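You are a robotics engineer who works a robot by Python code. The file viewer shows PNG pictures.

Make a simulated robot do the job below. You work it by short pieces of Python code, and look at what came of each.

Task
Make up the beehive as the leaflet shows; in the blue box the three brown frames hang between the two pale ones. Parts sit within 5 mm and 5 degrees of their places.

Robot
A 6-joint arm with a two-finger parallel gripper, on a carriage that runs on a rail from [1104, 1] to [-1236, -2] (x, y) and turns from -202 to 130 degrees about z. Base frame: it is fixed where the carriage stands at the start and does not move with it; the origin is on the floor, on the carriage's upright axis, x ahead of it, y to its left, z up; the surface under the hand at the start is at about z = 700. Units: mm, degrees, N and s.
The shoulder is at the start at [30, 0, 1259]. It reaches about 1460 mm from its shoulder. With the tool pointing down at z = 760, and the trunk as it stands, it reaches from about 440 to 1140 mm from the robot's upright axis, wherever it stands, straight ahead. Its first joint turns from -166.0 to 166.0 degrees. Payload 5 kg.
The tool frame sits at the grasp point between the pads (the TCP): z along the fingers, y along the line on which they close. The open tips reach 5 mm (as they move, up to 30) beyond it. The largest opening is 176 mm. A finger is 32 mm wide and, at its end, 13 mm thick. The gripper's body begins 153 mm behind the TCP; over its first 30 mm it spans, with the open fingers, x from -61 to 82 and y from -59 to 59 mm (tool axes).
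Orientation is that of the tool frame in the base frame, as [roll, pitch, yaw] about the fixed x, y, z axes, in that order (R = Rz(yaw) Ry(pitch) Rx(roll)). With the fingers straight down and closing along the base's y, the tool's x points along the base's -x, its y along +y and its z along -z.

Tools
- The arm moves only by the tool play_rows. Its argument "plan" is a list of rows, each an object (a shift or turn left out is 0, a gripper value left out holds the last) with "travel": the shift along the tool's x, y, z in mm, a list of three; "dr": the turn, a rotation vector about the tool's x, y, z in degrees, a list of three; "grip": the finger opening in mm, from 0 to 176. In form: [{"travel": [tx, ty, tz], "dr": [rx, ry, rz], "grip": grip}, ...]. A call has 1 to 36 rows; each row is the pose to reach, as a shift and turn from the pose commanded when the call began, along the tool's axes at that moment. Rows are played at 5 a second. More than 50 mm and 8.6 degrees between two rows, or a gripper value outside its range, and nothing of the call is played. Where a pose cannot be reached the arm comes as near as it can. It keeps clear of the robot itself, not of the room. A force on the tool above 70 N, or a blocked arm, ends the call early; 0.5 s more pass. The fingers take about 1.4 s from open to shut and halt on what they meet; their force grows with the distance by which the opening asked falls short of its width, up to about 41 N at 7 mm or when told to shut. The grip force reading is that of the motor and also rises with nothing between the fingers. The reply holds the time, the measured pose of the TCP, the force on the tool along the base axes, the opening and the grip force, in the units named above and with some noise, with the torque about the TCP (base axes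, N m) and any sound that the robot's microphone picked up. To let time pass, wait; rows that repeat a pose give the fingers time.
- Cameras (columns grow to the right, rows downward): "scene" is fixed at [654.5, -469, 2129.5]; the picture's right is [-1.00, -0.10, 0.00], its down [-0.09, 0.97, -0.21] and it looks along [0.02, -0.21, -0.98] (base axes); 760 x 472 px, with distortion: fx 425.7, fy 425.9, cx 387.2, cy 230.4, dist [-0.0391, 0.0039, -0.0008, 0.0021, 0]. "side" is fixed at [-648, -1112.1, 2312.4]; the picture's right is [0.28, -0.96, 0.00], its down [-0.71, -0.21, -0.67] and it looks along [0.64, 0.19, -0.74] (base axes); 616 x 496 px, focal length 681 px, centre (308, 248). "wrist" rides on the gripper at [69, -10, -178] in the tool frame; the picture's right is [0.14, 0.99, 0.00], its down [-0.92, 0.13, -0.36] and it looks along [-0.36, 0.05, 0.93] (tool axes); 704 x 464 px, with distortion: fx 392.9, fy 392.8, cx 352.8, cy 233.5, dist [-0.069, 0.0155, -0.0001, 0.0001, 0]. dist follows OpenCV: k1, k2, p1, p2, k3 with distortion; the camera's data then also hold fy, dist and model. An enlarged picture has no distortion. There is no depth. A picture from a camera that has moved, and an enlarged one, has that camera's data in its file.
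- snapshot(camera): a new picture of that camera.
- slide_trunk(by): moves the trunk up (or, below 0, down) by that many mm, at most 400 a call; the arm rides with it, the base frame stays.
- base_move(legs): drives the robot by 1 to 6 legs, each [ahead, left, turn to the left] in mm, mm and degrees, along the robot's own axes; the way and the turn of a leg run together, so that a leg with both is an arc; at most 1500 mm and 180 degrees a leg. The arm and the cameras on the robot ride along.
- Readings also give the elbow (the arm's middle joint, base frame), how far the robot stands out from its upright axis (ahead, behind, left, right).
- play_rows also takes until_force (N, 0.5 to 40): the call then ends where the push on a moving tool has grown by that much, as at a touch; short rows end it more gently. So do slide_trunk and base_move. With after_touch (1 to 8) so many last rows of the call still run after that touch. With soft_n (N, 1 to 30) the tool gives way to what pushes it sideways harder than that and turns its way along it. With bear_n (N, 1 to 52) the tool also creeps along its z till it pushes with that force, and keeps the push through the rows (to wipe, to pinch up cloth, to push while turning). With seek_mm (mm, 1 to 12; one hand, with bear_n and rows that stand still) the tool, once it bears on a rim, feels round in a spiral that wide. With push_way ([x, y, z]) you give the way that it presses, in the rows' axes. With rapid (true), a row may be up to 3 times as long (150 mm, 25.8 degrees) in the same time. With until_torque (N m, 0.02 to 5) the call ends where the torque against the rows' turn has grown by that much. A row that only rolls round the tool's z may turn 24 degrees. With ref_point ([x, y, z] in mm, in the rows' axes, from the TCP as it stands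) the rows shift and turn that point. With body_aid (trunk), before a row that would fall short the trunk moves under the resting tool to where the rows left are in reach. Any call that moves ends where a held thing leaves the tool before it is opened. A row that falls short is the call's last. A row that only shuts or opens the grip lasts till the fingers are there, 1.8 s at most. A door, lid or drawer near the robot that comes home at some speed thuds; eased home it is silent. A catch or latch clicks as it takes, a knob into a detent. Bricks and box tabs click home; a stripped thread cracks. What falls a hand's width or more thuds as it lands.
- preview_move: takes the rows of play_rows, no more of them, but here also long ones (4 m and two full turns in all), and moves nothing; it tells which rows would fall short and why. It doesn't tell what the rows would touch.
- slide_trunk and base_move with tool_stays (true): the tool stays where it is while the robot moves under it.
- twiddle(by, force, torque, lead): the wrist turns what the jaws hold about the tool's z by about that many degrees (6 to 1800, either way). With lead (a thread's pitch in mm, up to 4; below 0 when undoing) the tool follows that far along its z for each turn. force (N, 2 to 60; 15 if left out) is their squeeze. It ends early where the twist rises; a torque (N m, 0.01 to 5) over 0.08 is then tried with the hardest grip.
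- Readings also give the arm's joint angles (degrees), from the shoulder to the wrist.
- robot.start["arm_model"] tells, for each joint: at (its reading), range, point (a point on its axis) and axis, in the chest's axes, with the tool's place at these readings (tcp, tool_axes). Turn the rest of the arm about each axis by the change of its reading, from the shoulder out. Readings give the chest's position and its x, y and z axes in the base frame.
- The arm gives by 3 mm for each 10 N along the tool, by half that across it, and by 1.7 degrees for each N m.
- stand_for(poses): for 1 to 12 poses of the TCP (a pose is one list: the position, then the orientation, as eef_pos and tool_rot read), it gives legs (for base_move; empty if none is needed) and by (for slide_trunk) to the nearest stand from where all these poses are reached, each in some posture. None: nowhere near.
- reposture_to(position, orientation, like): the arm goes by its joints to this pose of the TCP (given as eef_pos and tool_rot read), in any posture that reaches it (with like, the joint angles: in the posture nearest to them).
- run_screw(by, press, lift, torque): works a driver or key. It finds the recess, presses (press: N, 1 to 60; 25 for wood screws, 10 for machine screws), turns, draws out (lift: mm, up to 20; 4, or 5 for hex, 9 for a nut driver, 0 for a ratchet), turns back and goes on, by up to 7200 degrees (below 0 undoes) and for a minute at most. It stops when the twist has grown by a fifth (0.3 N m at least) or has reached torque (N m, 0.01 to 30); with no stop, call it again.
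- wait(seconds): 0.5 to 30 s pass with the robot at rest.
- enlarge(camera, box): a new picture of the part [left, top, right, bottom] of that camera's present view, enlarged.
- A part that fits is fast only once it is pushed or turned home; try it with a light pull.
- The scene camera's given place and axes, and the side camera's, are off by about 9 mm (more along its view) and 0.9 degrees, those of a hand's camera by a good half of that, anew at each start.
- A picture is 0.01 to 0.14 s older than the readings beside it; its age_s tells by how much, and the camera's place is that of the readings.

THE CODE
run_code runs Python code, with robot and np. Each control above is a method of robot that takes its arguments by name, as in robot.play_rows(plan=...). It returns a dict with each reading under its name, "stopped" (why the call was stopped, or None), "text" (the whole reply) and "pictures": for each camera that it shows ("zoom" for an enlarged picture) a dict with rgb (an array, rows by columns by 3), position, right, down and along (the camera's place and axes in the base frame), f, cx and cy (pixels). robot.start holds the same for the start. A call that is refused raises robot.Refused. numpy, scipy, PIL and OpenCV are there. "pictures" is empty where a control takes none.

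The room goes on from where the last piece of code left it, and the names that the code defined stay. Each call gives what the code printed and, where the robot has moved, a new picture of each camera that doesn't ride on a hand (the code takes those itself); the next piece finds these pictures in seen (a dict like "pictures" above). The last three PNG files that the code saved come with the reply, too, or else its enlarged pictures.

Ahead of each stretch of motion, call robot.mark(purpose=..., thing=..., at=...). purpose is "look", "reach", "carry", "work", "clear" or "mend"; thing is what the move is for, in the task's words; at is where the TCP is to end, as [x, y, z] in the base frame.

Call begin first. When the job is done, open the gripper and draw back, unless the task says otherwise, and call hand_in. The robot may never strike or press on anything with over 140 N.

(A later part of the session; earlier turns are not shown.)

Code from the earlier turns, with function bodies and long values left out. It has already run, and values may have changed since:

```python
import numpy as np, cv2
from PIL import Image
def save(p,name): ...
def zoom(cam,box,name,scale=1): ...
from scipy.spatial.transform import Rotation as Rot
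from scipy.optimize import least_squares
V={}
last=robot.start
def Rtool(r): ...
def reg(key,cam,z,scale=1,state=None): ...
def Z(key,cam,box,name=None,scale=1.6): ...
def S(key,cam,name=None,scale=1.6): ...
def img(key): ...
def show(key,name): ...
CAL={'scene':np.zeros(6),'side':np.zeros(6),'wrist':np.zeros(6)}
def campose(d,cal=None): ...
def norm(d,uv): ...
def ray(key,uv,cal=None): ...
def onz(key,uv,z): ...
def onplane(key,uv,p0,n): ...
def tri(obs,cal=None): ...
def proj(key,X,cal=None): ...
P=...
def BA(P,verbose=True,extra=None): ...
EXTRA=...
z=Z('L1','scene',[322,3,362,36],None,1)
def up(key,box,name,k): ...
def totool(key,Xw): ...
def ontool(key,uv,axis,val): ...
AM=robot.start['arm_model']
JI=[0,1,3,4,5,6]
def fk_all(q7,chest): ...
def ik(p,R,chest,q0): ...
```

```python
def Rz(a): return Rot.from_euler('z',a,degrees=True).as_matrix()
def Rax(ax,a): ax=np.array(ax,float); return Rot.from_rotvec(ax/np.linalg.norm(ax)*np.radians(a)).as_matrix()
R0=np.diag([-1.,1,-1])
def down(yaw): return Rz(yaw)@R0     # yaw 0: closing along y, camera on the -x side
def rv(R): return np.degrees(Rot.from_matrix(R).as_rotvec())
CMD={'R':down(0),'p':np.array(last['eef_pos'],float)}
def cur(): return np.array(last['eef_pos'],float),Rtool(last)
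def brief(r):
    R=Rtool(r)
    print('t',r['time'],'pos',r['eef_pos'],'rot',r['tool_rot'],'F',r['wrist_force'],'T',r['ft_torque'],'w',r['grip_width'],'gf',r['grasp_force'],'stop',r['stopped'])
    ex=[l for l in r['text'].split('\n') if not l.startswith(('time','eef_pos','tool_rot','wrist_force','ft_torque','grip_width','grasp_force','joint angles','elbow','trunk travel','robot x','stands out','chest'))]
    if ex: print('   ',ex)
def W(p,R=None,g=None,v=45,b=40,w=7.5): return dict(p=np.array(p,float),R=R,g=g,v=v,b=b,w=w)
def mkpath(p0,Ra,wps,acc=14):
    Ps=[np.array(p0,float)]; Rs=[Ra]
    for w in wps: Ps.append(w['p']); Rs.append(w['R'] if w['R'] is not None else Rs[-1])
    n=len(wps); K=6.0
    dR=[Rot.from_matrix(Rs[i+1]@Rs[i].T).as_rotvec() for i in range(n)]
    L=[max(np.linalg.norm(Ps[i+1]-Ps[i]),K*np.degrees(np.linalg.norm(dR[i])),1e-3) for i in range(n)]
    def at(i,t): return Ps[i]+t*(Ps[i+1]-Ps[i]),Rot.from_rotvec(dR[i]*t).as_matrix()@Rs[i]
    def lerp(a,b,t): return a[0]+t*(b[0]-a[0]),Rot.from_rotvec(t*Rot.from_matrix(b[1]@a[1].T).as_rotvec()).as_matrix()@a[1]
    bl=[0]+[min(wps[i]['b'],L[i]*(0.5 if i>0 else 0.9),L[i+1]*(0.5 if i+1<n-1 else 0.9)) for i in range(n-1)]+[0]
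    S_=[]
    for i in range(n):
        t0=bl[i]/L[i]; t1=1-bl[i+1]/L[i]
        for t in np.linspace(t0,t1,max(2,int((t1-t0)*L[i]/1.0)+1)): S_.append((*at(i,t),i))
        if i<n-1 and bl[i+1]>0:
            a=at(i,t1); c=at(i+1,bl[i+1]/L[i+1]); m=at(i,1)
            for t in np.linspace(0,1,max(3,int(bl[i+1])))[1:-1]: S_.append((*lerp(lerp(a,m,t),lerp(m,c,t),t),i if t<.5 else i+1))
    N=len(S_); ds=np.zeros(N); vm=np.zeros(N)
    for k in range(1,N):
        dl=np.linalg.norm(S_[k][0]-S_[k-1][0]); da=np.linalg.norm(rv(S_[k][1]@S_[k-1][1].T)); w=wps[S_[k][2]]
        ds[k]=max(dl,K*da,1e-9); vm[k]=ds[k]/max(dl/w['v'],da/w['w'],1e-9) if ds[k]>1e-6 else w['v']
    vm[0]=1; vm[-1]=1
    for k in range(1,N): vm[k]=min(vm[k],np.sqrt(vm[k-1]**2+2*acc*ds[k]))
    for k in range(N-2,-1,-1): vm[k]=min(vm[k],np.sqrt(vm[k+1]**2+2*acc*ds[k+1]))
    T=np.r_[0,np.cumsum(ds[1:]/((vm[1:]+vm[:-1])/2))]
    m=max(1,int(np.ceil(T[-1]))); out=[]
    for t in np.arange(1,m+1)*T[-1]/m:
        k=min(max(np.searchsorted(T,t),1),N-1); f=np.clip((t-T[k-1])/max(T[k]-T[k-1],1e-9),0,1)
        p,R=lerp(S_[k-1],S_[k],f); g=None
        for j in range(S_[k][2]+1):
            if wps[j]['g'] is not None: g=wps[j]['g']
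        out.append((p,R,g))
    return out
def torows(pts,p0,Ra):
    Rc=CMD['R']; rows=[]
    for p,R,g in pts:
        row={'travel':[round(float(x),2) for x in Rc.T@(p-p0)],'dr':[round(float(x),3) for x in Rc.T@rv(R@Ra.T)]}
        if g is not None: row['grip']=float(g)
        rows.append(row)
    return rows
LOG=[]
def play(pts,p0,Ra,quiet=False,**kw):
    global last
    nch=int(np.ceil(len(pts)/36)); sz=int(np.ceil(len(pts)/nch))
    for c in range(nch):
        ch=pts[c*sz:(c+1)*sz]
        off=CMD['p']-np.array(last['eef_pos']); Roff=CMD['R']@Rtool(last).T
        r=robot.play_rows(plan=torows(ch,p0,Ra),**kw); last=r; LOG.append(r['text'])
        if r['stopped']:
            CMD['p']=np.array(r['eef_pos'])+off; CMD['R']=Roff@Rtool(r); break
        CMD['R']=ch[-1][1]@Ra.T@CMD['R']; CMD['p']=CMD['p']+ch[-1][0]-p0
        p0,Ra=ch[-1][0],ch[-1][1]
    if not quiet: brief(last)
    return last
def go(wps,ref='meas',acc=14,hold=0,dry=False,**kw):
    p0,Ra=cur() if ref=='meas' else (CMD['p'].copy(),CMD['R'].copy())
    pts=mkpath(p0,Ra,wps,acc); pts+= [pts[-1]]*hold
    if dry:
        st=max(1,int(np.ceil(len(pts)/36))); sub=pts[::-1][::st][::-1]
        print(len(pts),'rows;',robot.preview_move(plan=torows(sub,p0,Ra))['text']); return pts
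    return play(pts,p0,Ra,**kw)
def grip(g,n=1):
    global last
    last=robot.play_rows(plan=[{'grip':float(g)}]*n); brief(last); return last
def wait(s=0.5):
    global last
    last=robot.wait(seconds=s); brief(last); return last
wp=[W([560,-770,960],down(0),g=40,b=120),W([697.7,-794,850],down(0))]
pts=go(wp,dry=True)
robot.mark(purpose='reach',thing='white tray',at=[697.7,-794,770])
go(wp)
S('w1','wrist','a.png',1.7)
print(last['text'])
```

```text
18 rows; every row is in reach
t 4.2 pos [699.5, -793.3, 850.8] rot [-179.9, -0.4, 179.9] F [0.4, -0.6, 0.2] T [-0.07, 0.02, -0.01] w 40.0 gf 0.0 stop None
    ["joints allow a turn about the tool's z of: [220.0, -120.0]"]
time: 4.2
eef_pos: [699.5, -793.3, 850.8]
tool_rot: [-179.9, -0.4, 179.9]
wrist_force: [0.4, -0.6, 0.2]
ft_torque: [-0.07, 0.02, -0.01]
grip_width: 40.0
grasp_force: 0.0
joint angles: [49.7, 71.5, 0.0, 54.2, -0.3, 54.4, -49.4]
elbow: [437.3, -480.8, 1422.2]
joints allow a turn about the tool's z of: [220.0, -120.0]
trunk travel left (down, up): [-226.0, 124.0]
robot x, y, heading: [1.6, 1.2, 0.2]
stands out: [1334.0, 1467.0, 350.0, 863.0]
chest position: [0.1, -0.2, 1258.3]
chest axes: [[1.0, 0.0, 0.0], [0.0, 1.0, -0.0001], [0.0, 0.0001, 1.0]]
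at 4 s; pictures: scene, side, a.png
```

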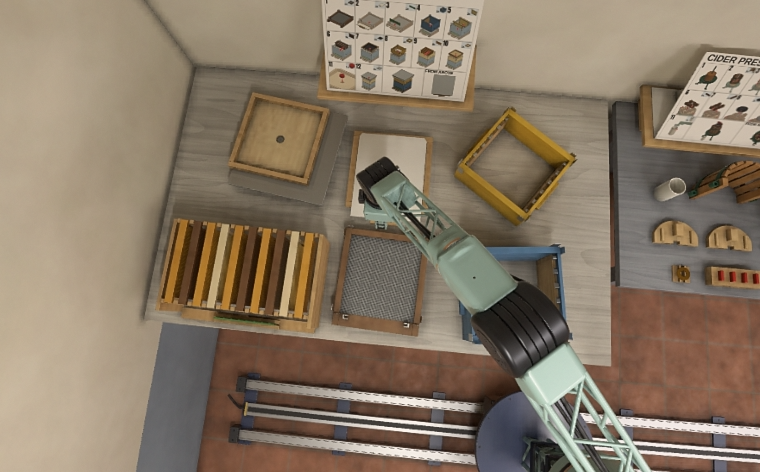

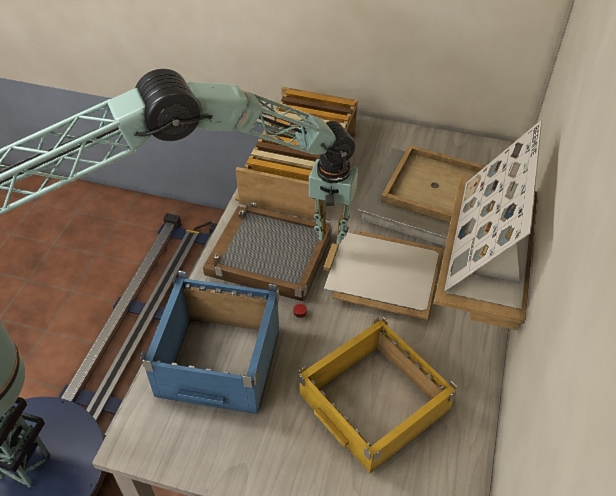

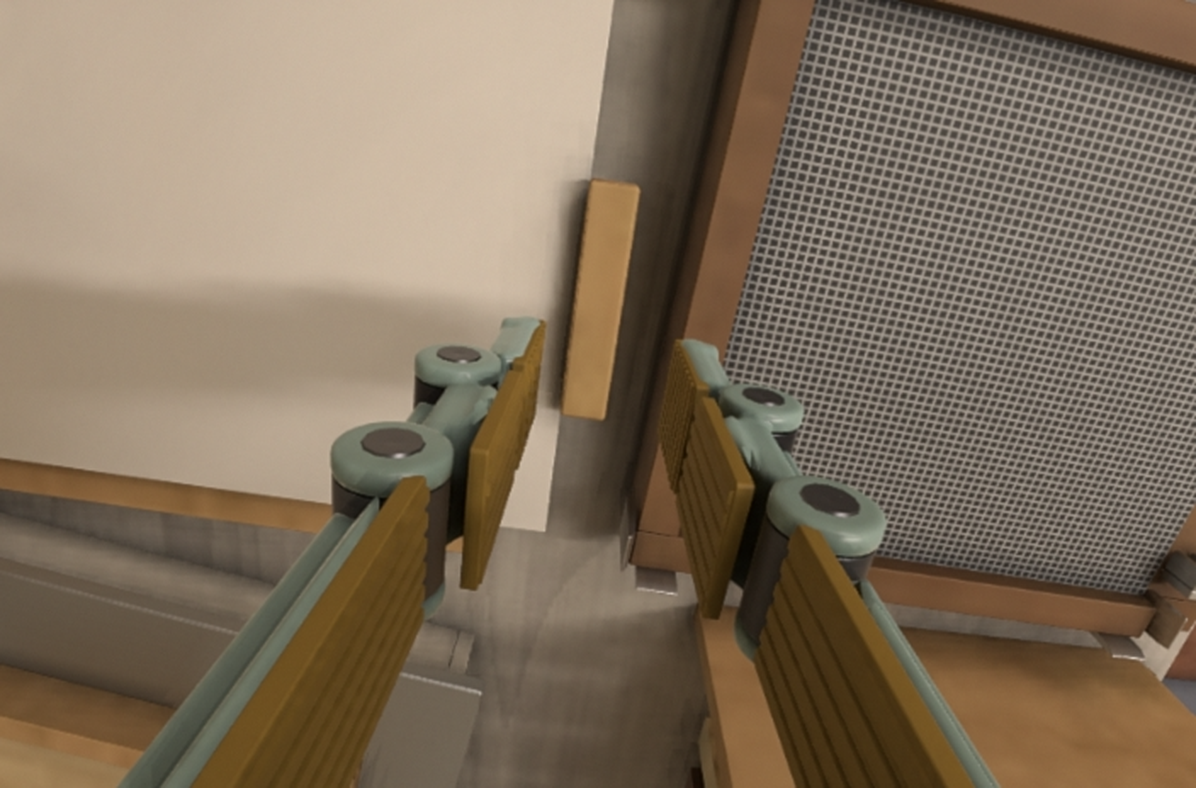

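```python
Z('w1_a','wrist',[250,90,470,330],'a.png',1.7)
Z('w1_b','wrist',[150,280,430,464],'b.png',1.7)
Z('d1_a','side',[295,165,375,275],'c.png',1.8)
for k in ['w1','w1_a']: print({a:(b if a!='rgb' else 0) for a,b in V[k].items()})
```

```text
{'position': array([ 631.9, -801.4, 1030.4]), 'right': array([-0.1,  1. , -0. ]), 'down': array([0.9, 0.1, 0.4]), 'along': array([ 0.4,  0. , -0.9]), 'f': 392.9, 'cx': 352.8, 'cy': 233.5, 'fy': 392.8, 'dist': array([-0.1,  0. , -0. ,  0. ,  0. ]), 'model': 'radial', 'age_s': 0.025, 'rgb': 0, 'cam': 'wrist', 'scale': 1.7, 'tcp': array([ 699.5, -793.3,  850.8]), 'Rt': array([[-1.,  0., -0.],
       [ 0.,  1., -0.],
       [ 0., -0., -1.]])}
{'position': array([ 631.9, -801.4, 1030.4]), 'right': array([-0.1,  1. , -0. ]), 'down': array([0.9, 0.1, 0.4]), 'along': array([ 0.4,  0. , -0.9]), 'f': 744.4, 'cx': 337.9, 'cy': 275.9, 'age_s': 0.025, 'rgb': 0, 'cam': 'wrist', 'scale': 1.7, 'tcp': array([ 699.5, -793.3,  850.8]), 'Rt': array([[-1.,  0., -0.],
       [ 0.,  1., -0.],
       [ 0., -0., -1.]])}
at 4 s; pictures: a.png, b.png, c.png
```

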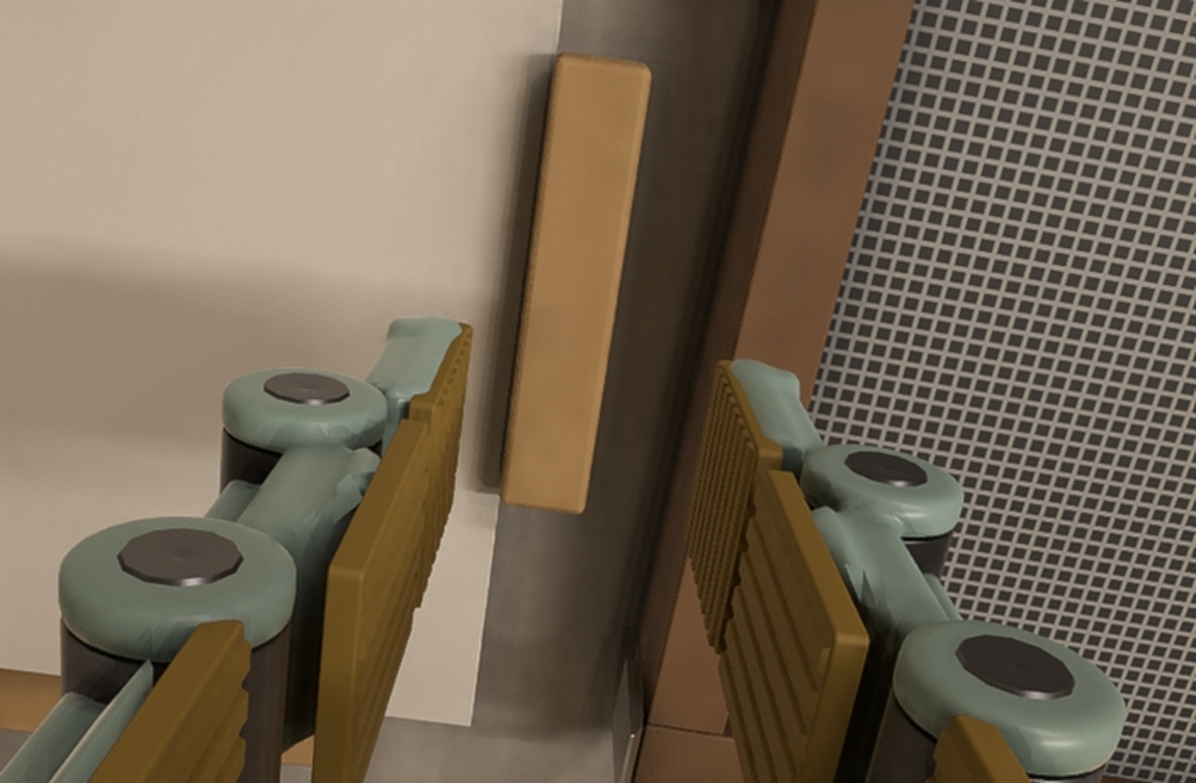

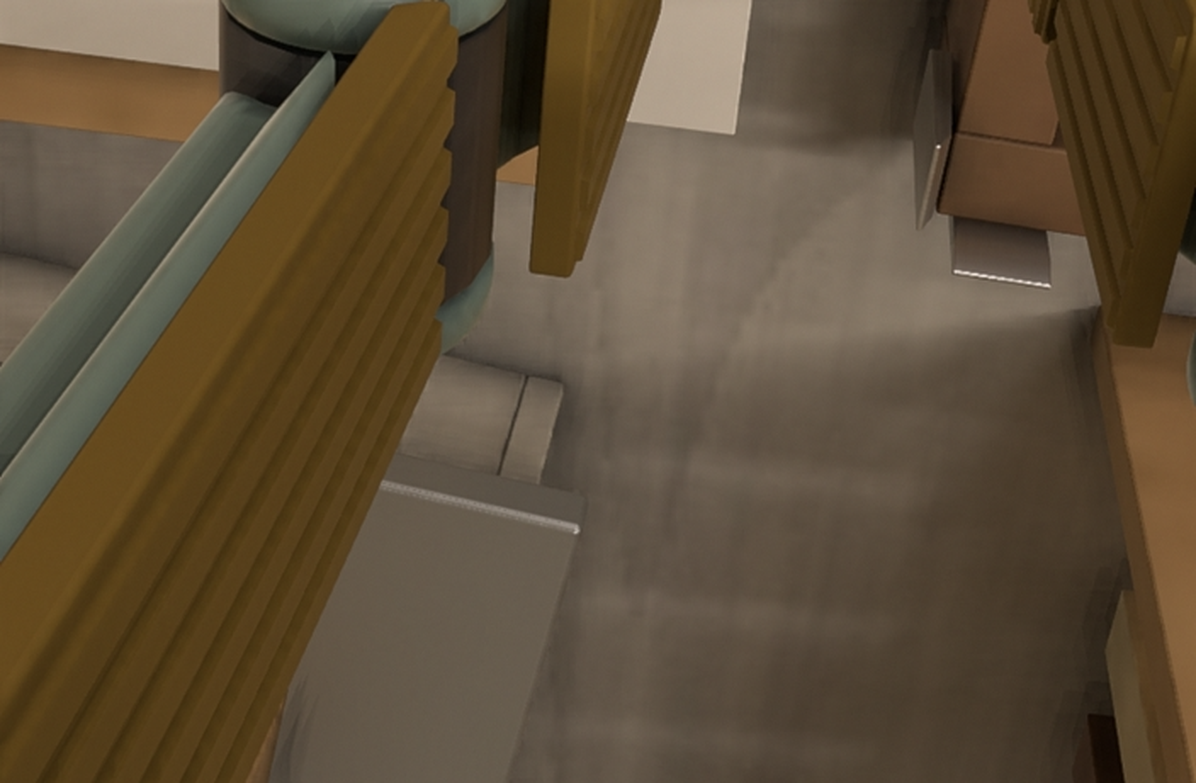

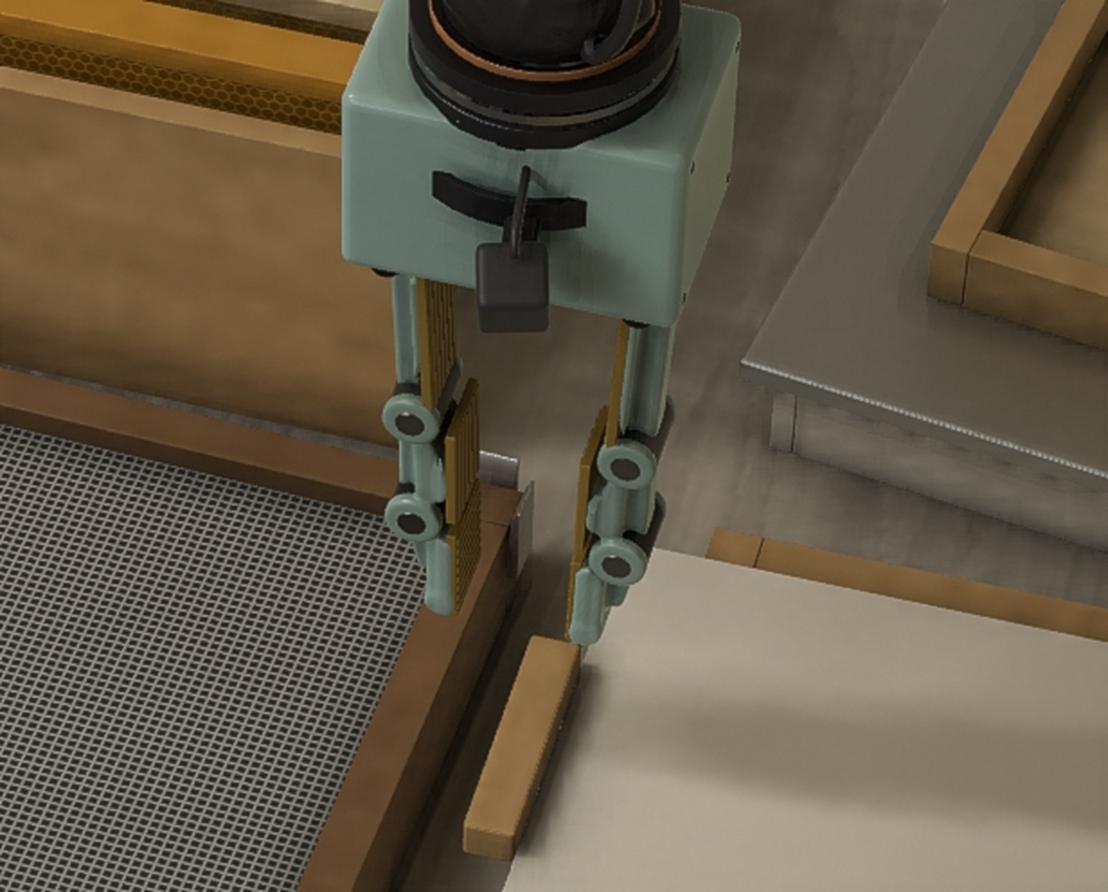

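```python
np.set_printoptions(precision=2,suppress=True,linewidth=150)
P['h_br'].append(('w1_a',(559,58))); P['h_fr'].append(('w1_a',(651,68))); P['h_bl'].append(('w1_a',(503,503))); P['h_fl'].append(('w1_a',(586,514)))
P['tray_fl'].append(('w1_b',(735,134))); P['roof_fr'].append(('w1_b',(579,533)));P['fl_bl_in'].append(('w1_b',(1056,146)))
P['k_md']=[('w1_a',(307,388)),('d1_a',(617,566))]
P['k_mp']=[('w1_a',(181,556)),('d1_a',(625,468))]
P['k_pd']=[('w1_a',(885,467)),('d1_a',(411,521))]
P['k_pp']=[('w1_a',(1016,666)),('d1_a',(408,423))]
P['k0_md']=[('w0_c',(270,475)),('d_blue',(724,521))]
P['skirt_fr']=[('w1_b',(563,382)),('d1_a',(771,446))]
def sym(D,a,b):
    A=totool('w1_a',D[a]);B=totool('w1_a',D[b]); return [(A[0]-B[0])/.3,(A[1]+B[1])/.4,(A[2]-B[2])/.3]
EXTRA.append(lambda D,c: sym(D,'k_md','k_pd')+sym(D,'k_mp','k_pp'))
X=BA(P)
for k in ['k_md','k_mp','k_pd','k_pp']: print(k,totool('w1_a',X[k]))
print(totool('w0_c',X['k0_md']))
print('tips w1',ontool('w1_a',(472,325),0,16),ontool('w1_a',(720,362),0,16), ontool('w1_a',(720,362),1,20))
print('pad -y', [ontool('w0_c',uv,1,-88) for uv in [(607,410),(611,605),(441,485),(460,728)]])
print('pad +y', [ontool('w0_a',uv,1,88) for uv in [(937,211),(889,345),(1060,305),(993,467)]])
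```

```text
scene [0.11, -5.53, -7.22, 0.11, -0.23, 0.1]
side [-0.72, 2.78, 8.13, 0.22, 0.11, -0.11]
wrist [-0.88, -0.49, 4.91, -0.48, -0.57, -0.39]
tray_fl [ 817.99 -807.38  744.22] [0.5, 0.7, 0.4]
tray_fr [ 581.17 -807.77  741.46] [0.2, 1.9, 2.4]
tray_l [  818.47 -1097.28   744.74] [2.7, 1.5]
tray_bl [  809.75 -1109.23   745.48] [0.4, 0.3]
tray_r [  583.2  -1097.4    741.46] [2.7, 0.8, 3.9]
tray_br [  590.39 -1110.85   743.04] [1.0, 0.7, 1.2]
h_fl [ 749.05 -787.01  756.21] [0.7, 1.2, 0.8]
h_fr [ 649.67 -787.68  754.9 ] [1.0, 0.8, 0.5]
h_bl [ 749.46 -806.27  755.91] [0.9, 1.5, 0.6]
h_br [ 650.28 -806.47  756.16] [1.6, 0.9, 0.5]
ex_fl [ 839.15 -838.37  739.19] [0.1, 0.1]
ex_fr [ 560.29 -838.79  738.49] [0.2, 0.1]
ex_bl [  839.86 -1117.35   740.75] [0.0, 0.0]
ex_br [  561.04 -1118.75   738.35] [0.6, 0.4, 0.5]
fl_fl [ 837.97 -443.97  739.8 ] [0.7, 0.7]
fl_bl_in [ 806.1  -742.96  752.1 ] [0.6, 3.2, 0.8]
fl_br_in [ 566.91 -734.64  752.08] [0.1, 0.1]
plug [ 501.41 -757.57  725.6 ] [0.9, 0.7]
roof_fr [ 915.31 -829.93  758.62] [0.5, 2.4, 0.7]
roof_fl [1249.13 -877.51  759.54] [0.3, 0.2]
cr_fl [1246.39 -932.55  790.29] [1.3, 1.0]
cr_hole [ 1089.43 -1050.5    768.28] [0.2, 0.2]
y1 [  311.4  -1221.1    801.38] [1.9, 1.3]
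y2 [   85.61 -1058.52   801.96] [0.6, 0.5]
y4 [ 473.22 -995.59  800.03] [2.1, 1.6, 2.3]
y3 [ 246.52 -835.09  800.43] [2.3, 1.8]
rk_fr [ 882.55 -429.63  859.29] [0.4, 0.7]
rk_br [ 881.01 -713.66  859.25] [1.7, 1.5]
rk_fl [1357.53 -434.21  859.41] [0.4, 0.7]
rk_bl [1355.4  -717.29  859.04] [0.7, 2.1]
rk_br0 [ 883.13 -713.2   702.92] [2.1, 2.9]
b_in_mm [ 167.27 -721.85  864.96] [2.0, 0.7, 1.4]
b_in_mp [ 141.77 -482.96  864.77] [1.4, 0.5, 2.0]
b_in_pm [ 426.08 -693.9   865.03] [0.9, 0.9, 1.9]
b_in_pp [ 401.17 -456.82  864.87] [0.3, 0.4]
b_o_pm [ 437.31 -713.55  866.07] [0.2, 0.2]
b_o_pp [ 407.5  -435.63  865.73] [0.8, 0.9]
b_bot_mp [ 129.61 -465.15  702.79] [1.0, 1.3]
b_bot_mm [ 159.01 -742.57  702.81] [0.7, 1.0]
y3b [ 245.85 -833.64  702.79] [2.0, 2.3, 0.7]
y2b [   83.64 -1060.5    702.75] [0.9, 1.0]
shelf_r [  460.78 -1125.05   947.98] [0.9, 0.9]
shelf_l [  938.96 -1124.65   950.17] [0.0, 0.0]
k_md [ 687.78 -831.43  870.19] [0.1, 0.6]
k_mp [ 688.28 -832.63  920.05] [0.1, 0.9]
k_pd [ 687.94 -755.26  870.07] [0.5, 1.3]
k_pp [ 688.45 -753.47  919.95] [0.4, 0.8]
k0_md [  88.3  -757.73 1076.01] [0.2, 0.7]
skirt_fr [ 922.62 -843.18  705.54] [0.7, 1.4]
k_md [ 11.79 -38.19 -19.24]
k_mp [ 11.64 -39.47 -69.1 ]
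k_pd [ 11.76  37.99 -19.26]
k_pp [ 11.6   39.69 -69.14]
[  11.53 -106.63  -43.73]
tips w1 [ 16.   -19.44   5.9 ] [16.   17.41  4.62] [11.   20.   22.04]
pad -y [array([ 10.87, -88.  ,  -0.72]), array([-20.32, -88.  ,  -1.51]), array([ 12.77, -88.  , -42.81]), array([-18.8 , -88.  , -43.21])]
pad +y [array([10.15, 88.  , -0.23]), array([-20.68,  88.  ,   0.31]), array([ 11.44,  88.  , -42.47]), array([-19.18,  88.  , -42.54])]
at 4 s; pictures: none, as the robot has not moved
```

```python
def padc(D,c):
    out=[]
    def ot(key,uv,val):
        d=V[key]; p,w=ray(key,uv,c); n=d['Rt'][:,1]; Xw=p+w*((d['tcp']+n*val-p)@n)/(w@n); return totool(key,Xw)
    a=[ot('w0_c',uv,-88) for uv in [(607,410),(611,605),(441,485),(460,728)]]
    b=[ot('w0_a',uv,88) for uv in [(937,211),(889,345),(1060,305),(993,467)]]
    for q in (a,b): out+=[(q[0][0]+q[1][0])/1.0,(q[2][0]+q[3][0])/1.0]
    out+=[(a[i][2]-b[i][2])/1.0 for i in range(4)]
    return out
EXTRA.append(padc)
X=BA(P)
for k in ['k_md','k_mp','k_pd','k_pp']: print(k,totool('w1_a',X[k]))
print(totool('w0_c',X['k0_md']))
print('tips w1',ontool('w1_a',(472,325),0,15.5),ontool('w1_a',(720,362),0,15.5), ontool('w1_a',(720,362),1,20))
print('pad -y', [ontool('w0_c',uv,1,-88) for uv in [(607,410),(611,605),(441,485),(460,728)]])
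print('pad +y', [ontool('w0_a',uv,1,88) for uv in [(937,211),(889,345),(1060,305),(993,467)]])
```

```text
scene [2.41, -5.43, -8.51, 0.09, -0.16, 0.1]
side [-1.11, 4.4, 4.11, 0.2, 0.08, -0.09]
wrist [-0.27, -3.87, 2.44, -0.46, -0.54, -0.38]
tray_fl [ 814.07 -807.16  744.8 ] [0.6, 0.7, 0.4]
tray_fr [ 577.16 -807.52  742.04] [0.2, 2.0, 2.4]
tray_l [  814.5  -1097.18   745.22] [2.7, 1.5]
tray_bl [  805.78 -1109.13   745.95] [0.4, 0.3]
tray_r [  579.18 -1097.31   741.96] [2.8, 0.8, 4.2]
tray_br [  586.4  -1110.75   743.48] [0.8, 0.6, 1.1]
h_fl [ 745.06 -786.77  756.79] [0.7, 1.1, 0.8]
h_fr [ 645.5  -787.47  755.71] [1.4, 0.9, 0.6]
h_bl [ 745.49 -806.07  756.46] [0.9, 1.6, 0.7]
h_br [ 646.12 -806.28  756.97] [1.9, 0.9, 0.6]
ex_fl [ 835.22 -838.14  739.73] [0.1, 0.1]
ex_fr [ 556.25 -838.57  739.13] [0.2, 0.1]
ex_bl [  835.89 -1117.24   741.21] [0.0, 0.0]
ex_br [  557.03 -1118.65   738.8 ] [0.4, 0.3, 0.3]
fl_fl [ 834.06 -443.58  740.5 ] [0.8, 0.8]
fl_bl_in [ 802.16 -742.66  752.73] [0.6, 3.2, 0.8]
fl_br_in [ 562.9  -734.37  752.74] [0.1, 0.1]
plug [ 497.34 -757.31  726.29] [0.9, 0.7]
roof_fr [ 911.38 -829.71  759.32] [0.6, 2.6, 0.7]
roof_fl [1245.18 -877.29  760.04] [0.2, 0.2]
cr_fl [1242.47 -932.36  790.76] [1.2, 1.0]
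cr_hole [ 1085.53 -1050.35   768.69] [0.3, 0.2]
y1 [  307.22 -1221.11   802.11] [1.9, 1.3]
y2 [   81.3  -1058.47   802.91] [0.6, 0.4]
y4 [ 469.19 -995.47  800.59] [2.2, 1.6, 2.4]
y3 [ 242.35 -834.91  801.26] [2.3, 1.8]
rk_fr [ 878.8  -429.26  859.94] [0.5, 0.7]
rk_br [ 877.21 -713.41  859.89] [1.7, 1.5]
rk_fl [1353.62 -433.95  860.08] [0.4, 0.8]
rk_bl [1351.45 -717.05  859.68] [0.7, 2.1]
rk_br0 [ 879.13 -712.91  703.61] [2.1, 2.8]
b_in_mm [ 163.12 -721.64  865.74] [2.1, 0.8, 1.5]
b_in_mp [ 137.62 -482.56  865.56] [1.3, 0.5, 1.7]
b_in_pm [ 422.1  -693.65  865.79] [0.9, 1.1, 1.9]
b_in_pp [ 397.22 -456.42  865.64] [0.4, 0.5]
b_o_pm [ 433.35 -713.32  866.73] [0.2, 0.2]
b_o_pp [ 403.56 -435.21  866.48] [0.9, 0.9]
b_bot_mp [ 125.43 -464.64  703.47] [0.9, 1.2]
b_bot_mm [ 154.82 -742.28  703.5 ] [0.7, 1.0]
y3b [ 241.61 -833.41  703.49] [2.0, 2.2, 0.6]
y2b [   79.41 -1060.37   703.42] [0.9, 1.0]
shelf_r [  456.86 -1125.08   948.6 ] [0.9, 1.0]
shelf_l [  935.28 -1124.63   950.53] [0.1, 0.1]
k_md [ 683.65 -831.34  871.18] [0.2, 0.6]
k_mp [ 684.17 -832.53  921.05] [0.2, 1.0]
k_pd [ 683.79 -755.14  871.09] [0.2, 1.2]
k_pp [ 684.34 -753.33  920.97] [0.5, 0.9]
k0_md [  84.18 -757.63 1076.99] [0.2, 0.8]
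skirt_fr [ 918.63 -842.95  706.22] [0.6, 1.2]
k_md [ 15.93 -38.1  -20.21]
k_mp [ 15.75 -39.38 -70.07]
k_pd [ 15.91  38.1  -20.25]
k_pp [ 15.72  39.82 -70.13]
[  15.65 -106.53  -44.72]
tips w1 [ 15.5  -20.22  21.27] [15.5  19.99 19.87] [15.47 20.   19.97]
pad -y [array([ 14.93, -88.  ,  -1.43]), array([-16.32, -88.  ,  -2.21]), array([ 16.83, -88.  , -43.63]), array([-14.79, -88.  , -44.02])]
pad +y [array([14.4 , 88.  , -1.58]), array([-16.38,  88.  ,  -1.03]), array([ 15.67,  88.  , -43.72]), array([-14.92,  88.  , -43.79])]
at 4 s; pictures: none, as the robot has not moved
```

```python
robot.mark(purpose='reach',thing='white tray',at=[695.5,-796.6,768])
go([W([695.5,-796.6,778],down(0.2),g=32)])
p,R=cur()
go([W([695.5,-796.6,763],down(0.2),v=1.5)],until_force=2.5)
S('w2','wrist','a.png',1.7)
Z('d2_a','side',[300,200,380,290],'b.png',1.8)
```

```text
t 5.7 pos [693.2, -797.1, 778.5] rot [179.9, 0.1, -179.6] F [0.4, 0.7, 0.0] T [-0.04, 0.0, 0.02] w 31.7 gf 0.0 stop None
    ["joints allow a turn about the tool's z of: [220.0, -120.0]"]
t 7.4 pos [694.8, -797.0, 771.8] rot [179.9, 0.1, -179.6] F [-1.1, 0.4, 0.1] T [-0.02, -0.01, -0.02] w 31.7 gf 0.0 stop stopped in row 6: the force on the tool changed by as much as was asked; the commanded pose now lies on the row's line, as far along as the tool got
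    ["joints allow a turn about the tool's z of: [220.0, -120.0]", "stopped in row 6: the force on the tool changed by as much as was asked; the commanded pose now lies on the row's line, as far along as the tool got"]
at 7 s; pictures: scene, side, a.png, b.png
```

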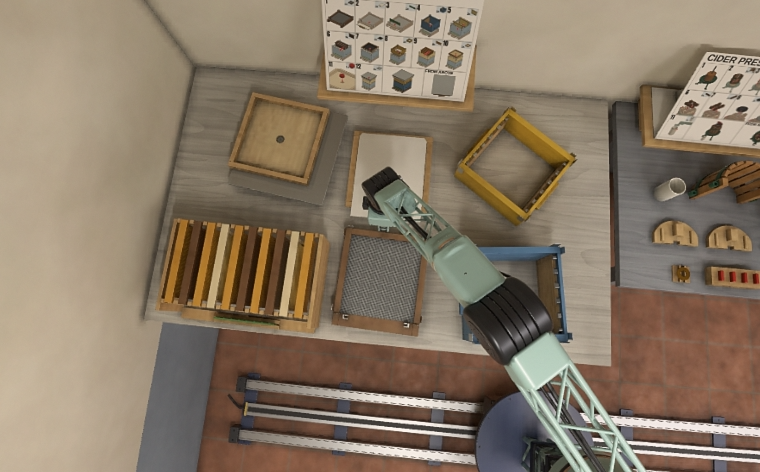

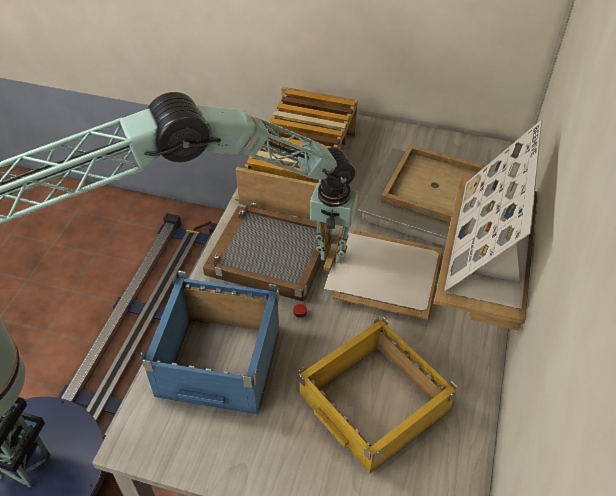

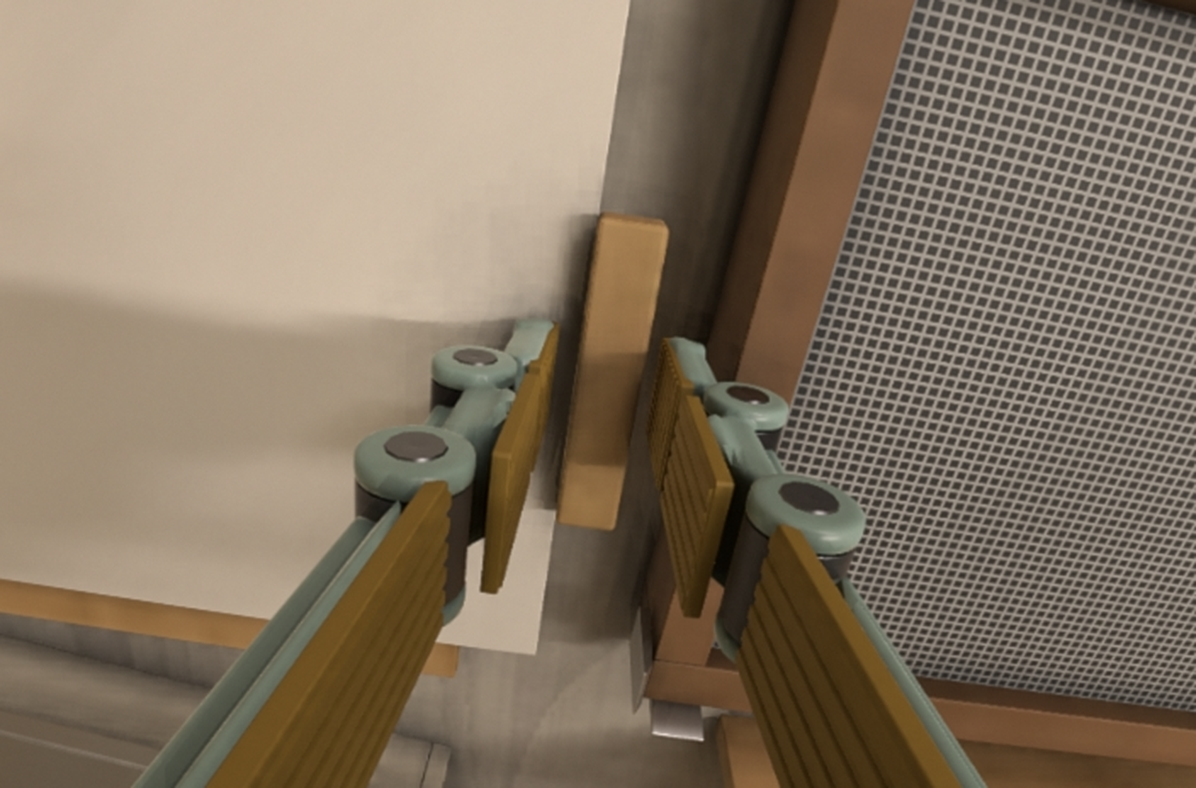

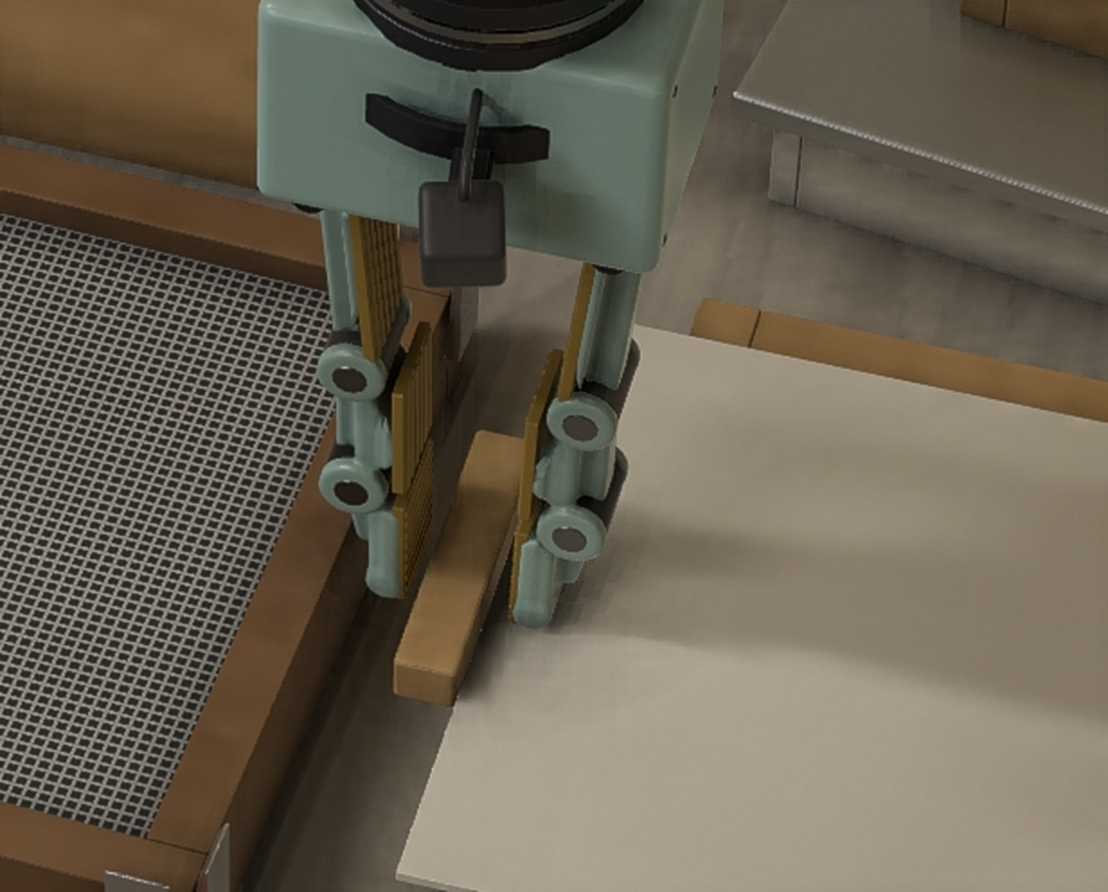

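```python
for i in range(4):
    z=robot.snapshot(camera='wrist')['pictures']['wrist']; print(z['position'],np.round(z['along'],4).tolist(),np.round(z['right'],4).tolist())
print(V['w2']['position'], CMD['p'])
for k in ['w0_a','w1','w2']:
    d=V[k]; print(totool(k,d['position']), np.round(d['Rt'].T@d['along'],4).tolist(), np.round(d['Rt'].T@d['right'],4).tolist())
Z('w2_a','wrist',[250,100,470,400],'a.png',1.7)
print(proj('w2_a',[X[k] for k in ['h_br','h_fr','h_bl','h_fl','tray_fl','ex_fl']]))
```

```text
[ 625.8 -807.2  949.6] [0.3594, 0.0538, -0.9317] [-0.1448, 0.9895, 0.0012]
[ 625.8 -807.2  949.6] [0.3594, 0.0538, -0.9317] [-0.1448, 0.9895, 0.0012]
[ 625.8 -807.2  949.6] [0.3594, 0.0538, -0.9317] [-0.1448, 0.9895, 0.0012]
[ 625.8 -807.2  949.6] [0.3594, 0.0538, -0.9317] [-0.1448, 0.9895, 0.0012]
[ 625.8 -807.2  949.6] [ 695.3 -797.2  770.5]
[  67.79   -8.8  -178.42] [-0.3566, 0.0504, 0.9328] [0.138, 0.9904, -0.0007]
[  68.84   -8.53 -179.11] [-0.3608, 0.0494, 0.9314] [0.1368, 0.9906, 0.0004]
[  68.76   -9.41 -177.94] [-0.3581, 0.0497, 0.9324] [0.1379, 0.9905, 0.0003]
[[579.96  80.41]
 [681.56  91.77]
 [513.95 540.93]
 [601.3  551.72]
 [479.66 743.42]
 [356.95 776.65]]
at 7 s; pictures: a.png
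```

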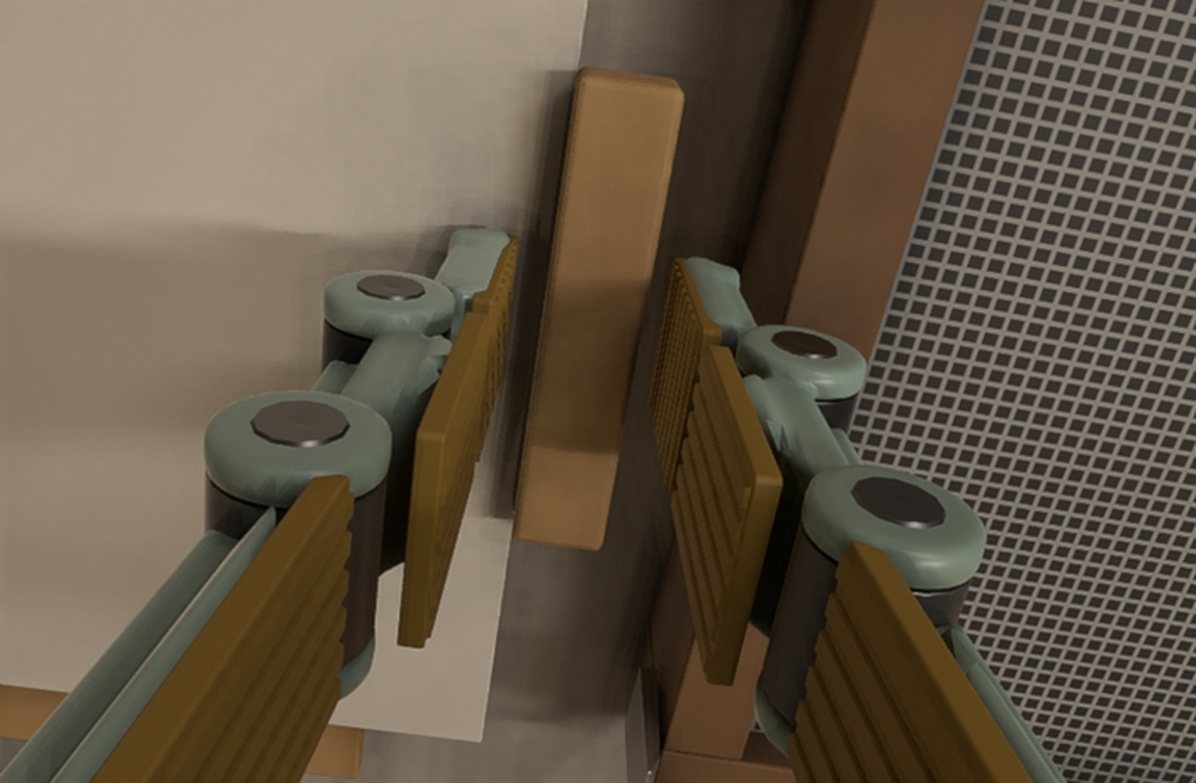

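```python
go([W([695.5,-796.6,764],down(0.2),v=1.2)],until_force=4)
S('w3','wrist',None,1.7)
Z('w3_a','wrist',[250,100,470,400],'a.png',1.7)
Z('d3_a','side',[300,200,380,290],'b.png',1.8)
```

```text
t 8.6 pos [694.9, -796.8, 771.8] rot [179.9, 0.1, -179.6] F [0.5, -0.2, 0.4] T [-0.02, -0.03, 0.02] w 31.7 gf 0.1 stop stopped in row 3: the force on the tool changed by as much as was asked; the commanded pose now lies on the row's line, as far along as the tool got
    ["joints allow a turn about the tool's z of: [220.0, -120.0]", "stopped in row 3: the force on the tool changed by as much as was asked; the commanded pose now lies on the row's line, as far along as the tool got"]
at 9 s; pictures: scene, side, a.png, b.png
```

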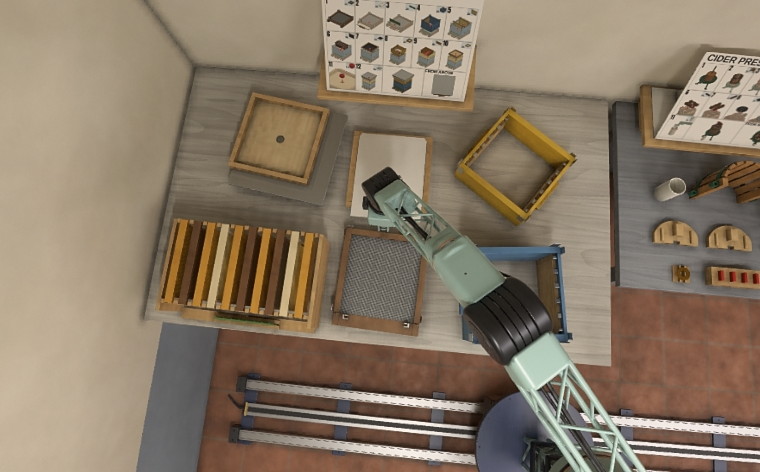

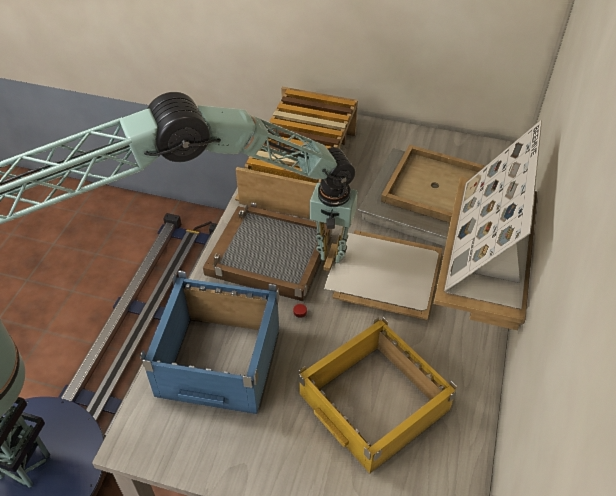

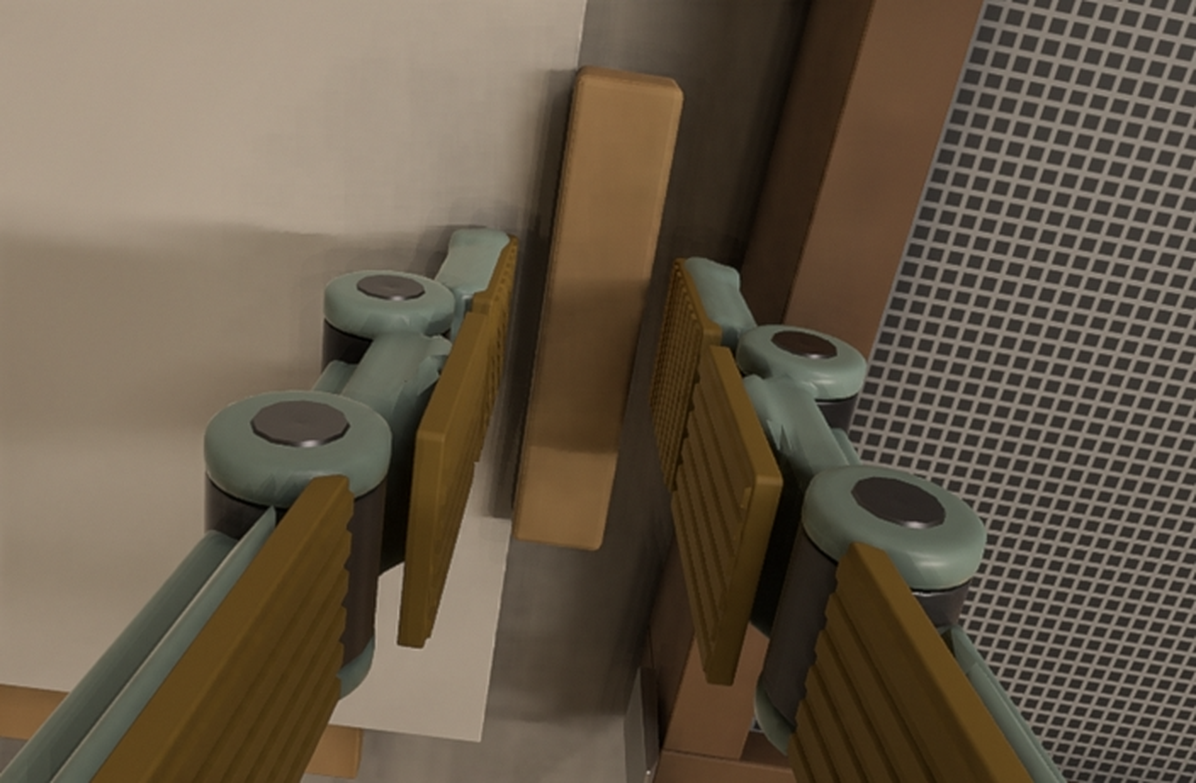

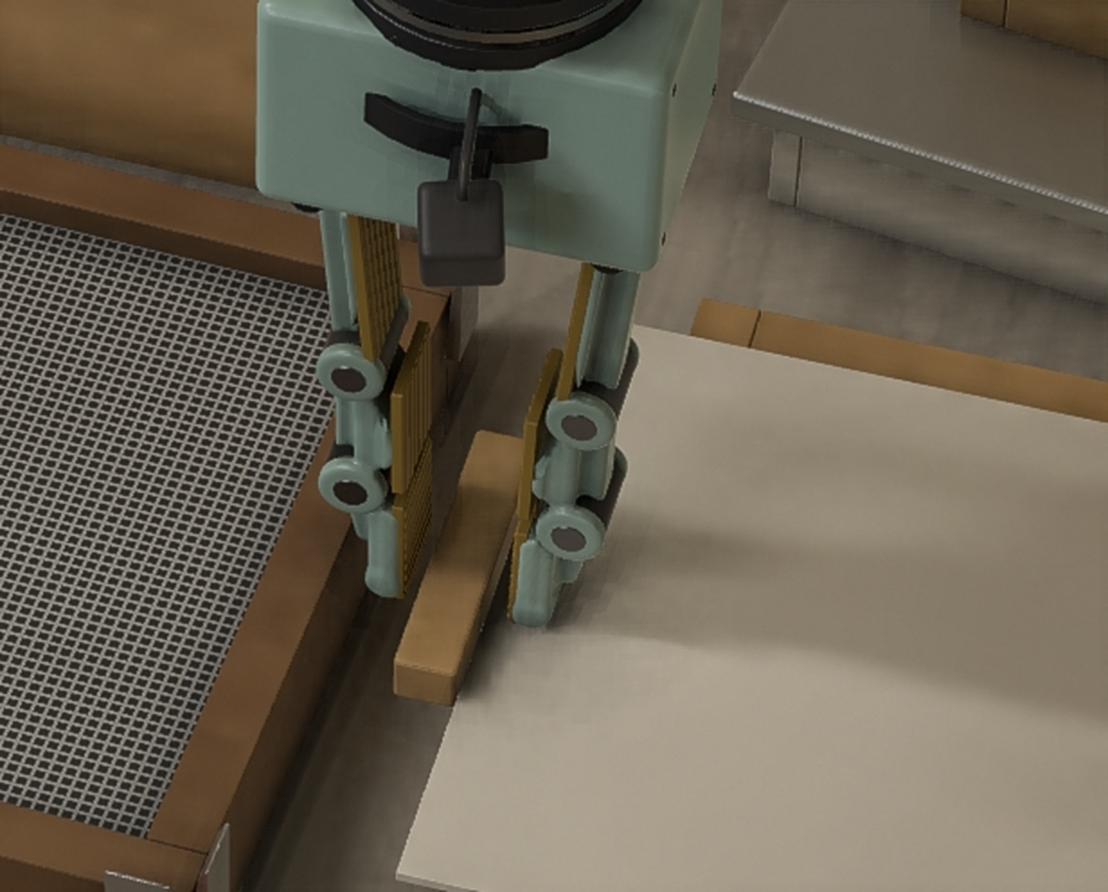

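```python
grip(0)
robot.mark(purpose='carry',thing='white tray',at=[712,-105,750])
p,R=cur()
go([W([p[0],p[1],850],down(0.2),v=25)],hold=2)
S('w4','wrist','a.png',1.7)
Z('d4_a','side',[300,170,460,320],'b.png',1.8)
Z('s4_a','scene',[330,100,460,235],'c.png',1.6)
```

```text
t 9.4 pos [694.7, -796.7, 771.7] rot [179.9, 0.1, -179.7] F [-0.5, -0.3, 0.1] T [0.0, -0.02, 0.01] w 20.0 gf 40.4 stop None
    ['mean force: [-0.16, 0.21, 0.16]', "joints allow a turn about the tool's z of: [220.0, -120.0]"]
t 11.1 pos [692.5, -795.6, 849.7] rot [180.0, 0.2, 179.8] F [0.5, 0.1, -1.0] T [0.19, -0.04, 0.02] w 20.0 gf 41.0 stop None
    ['mean force: [0.03, -0.36, -1.74]', "joints allow a turn about the tool's z of: [220.0, -120.0]"]
at 11 s; pictures: scene, side, a.png, b.png, c.png
```

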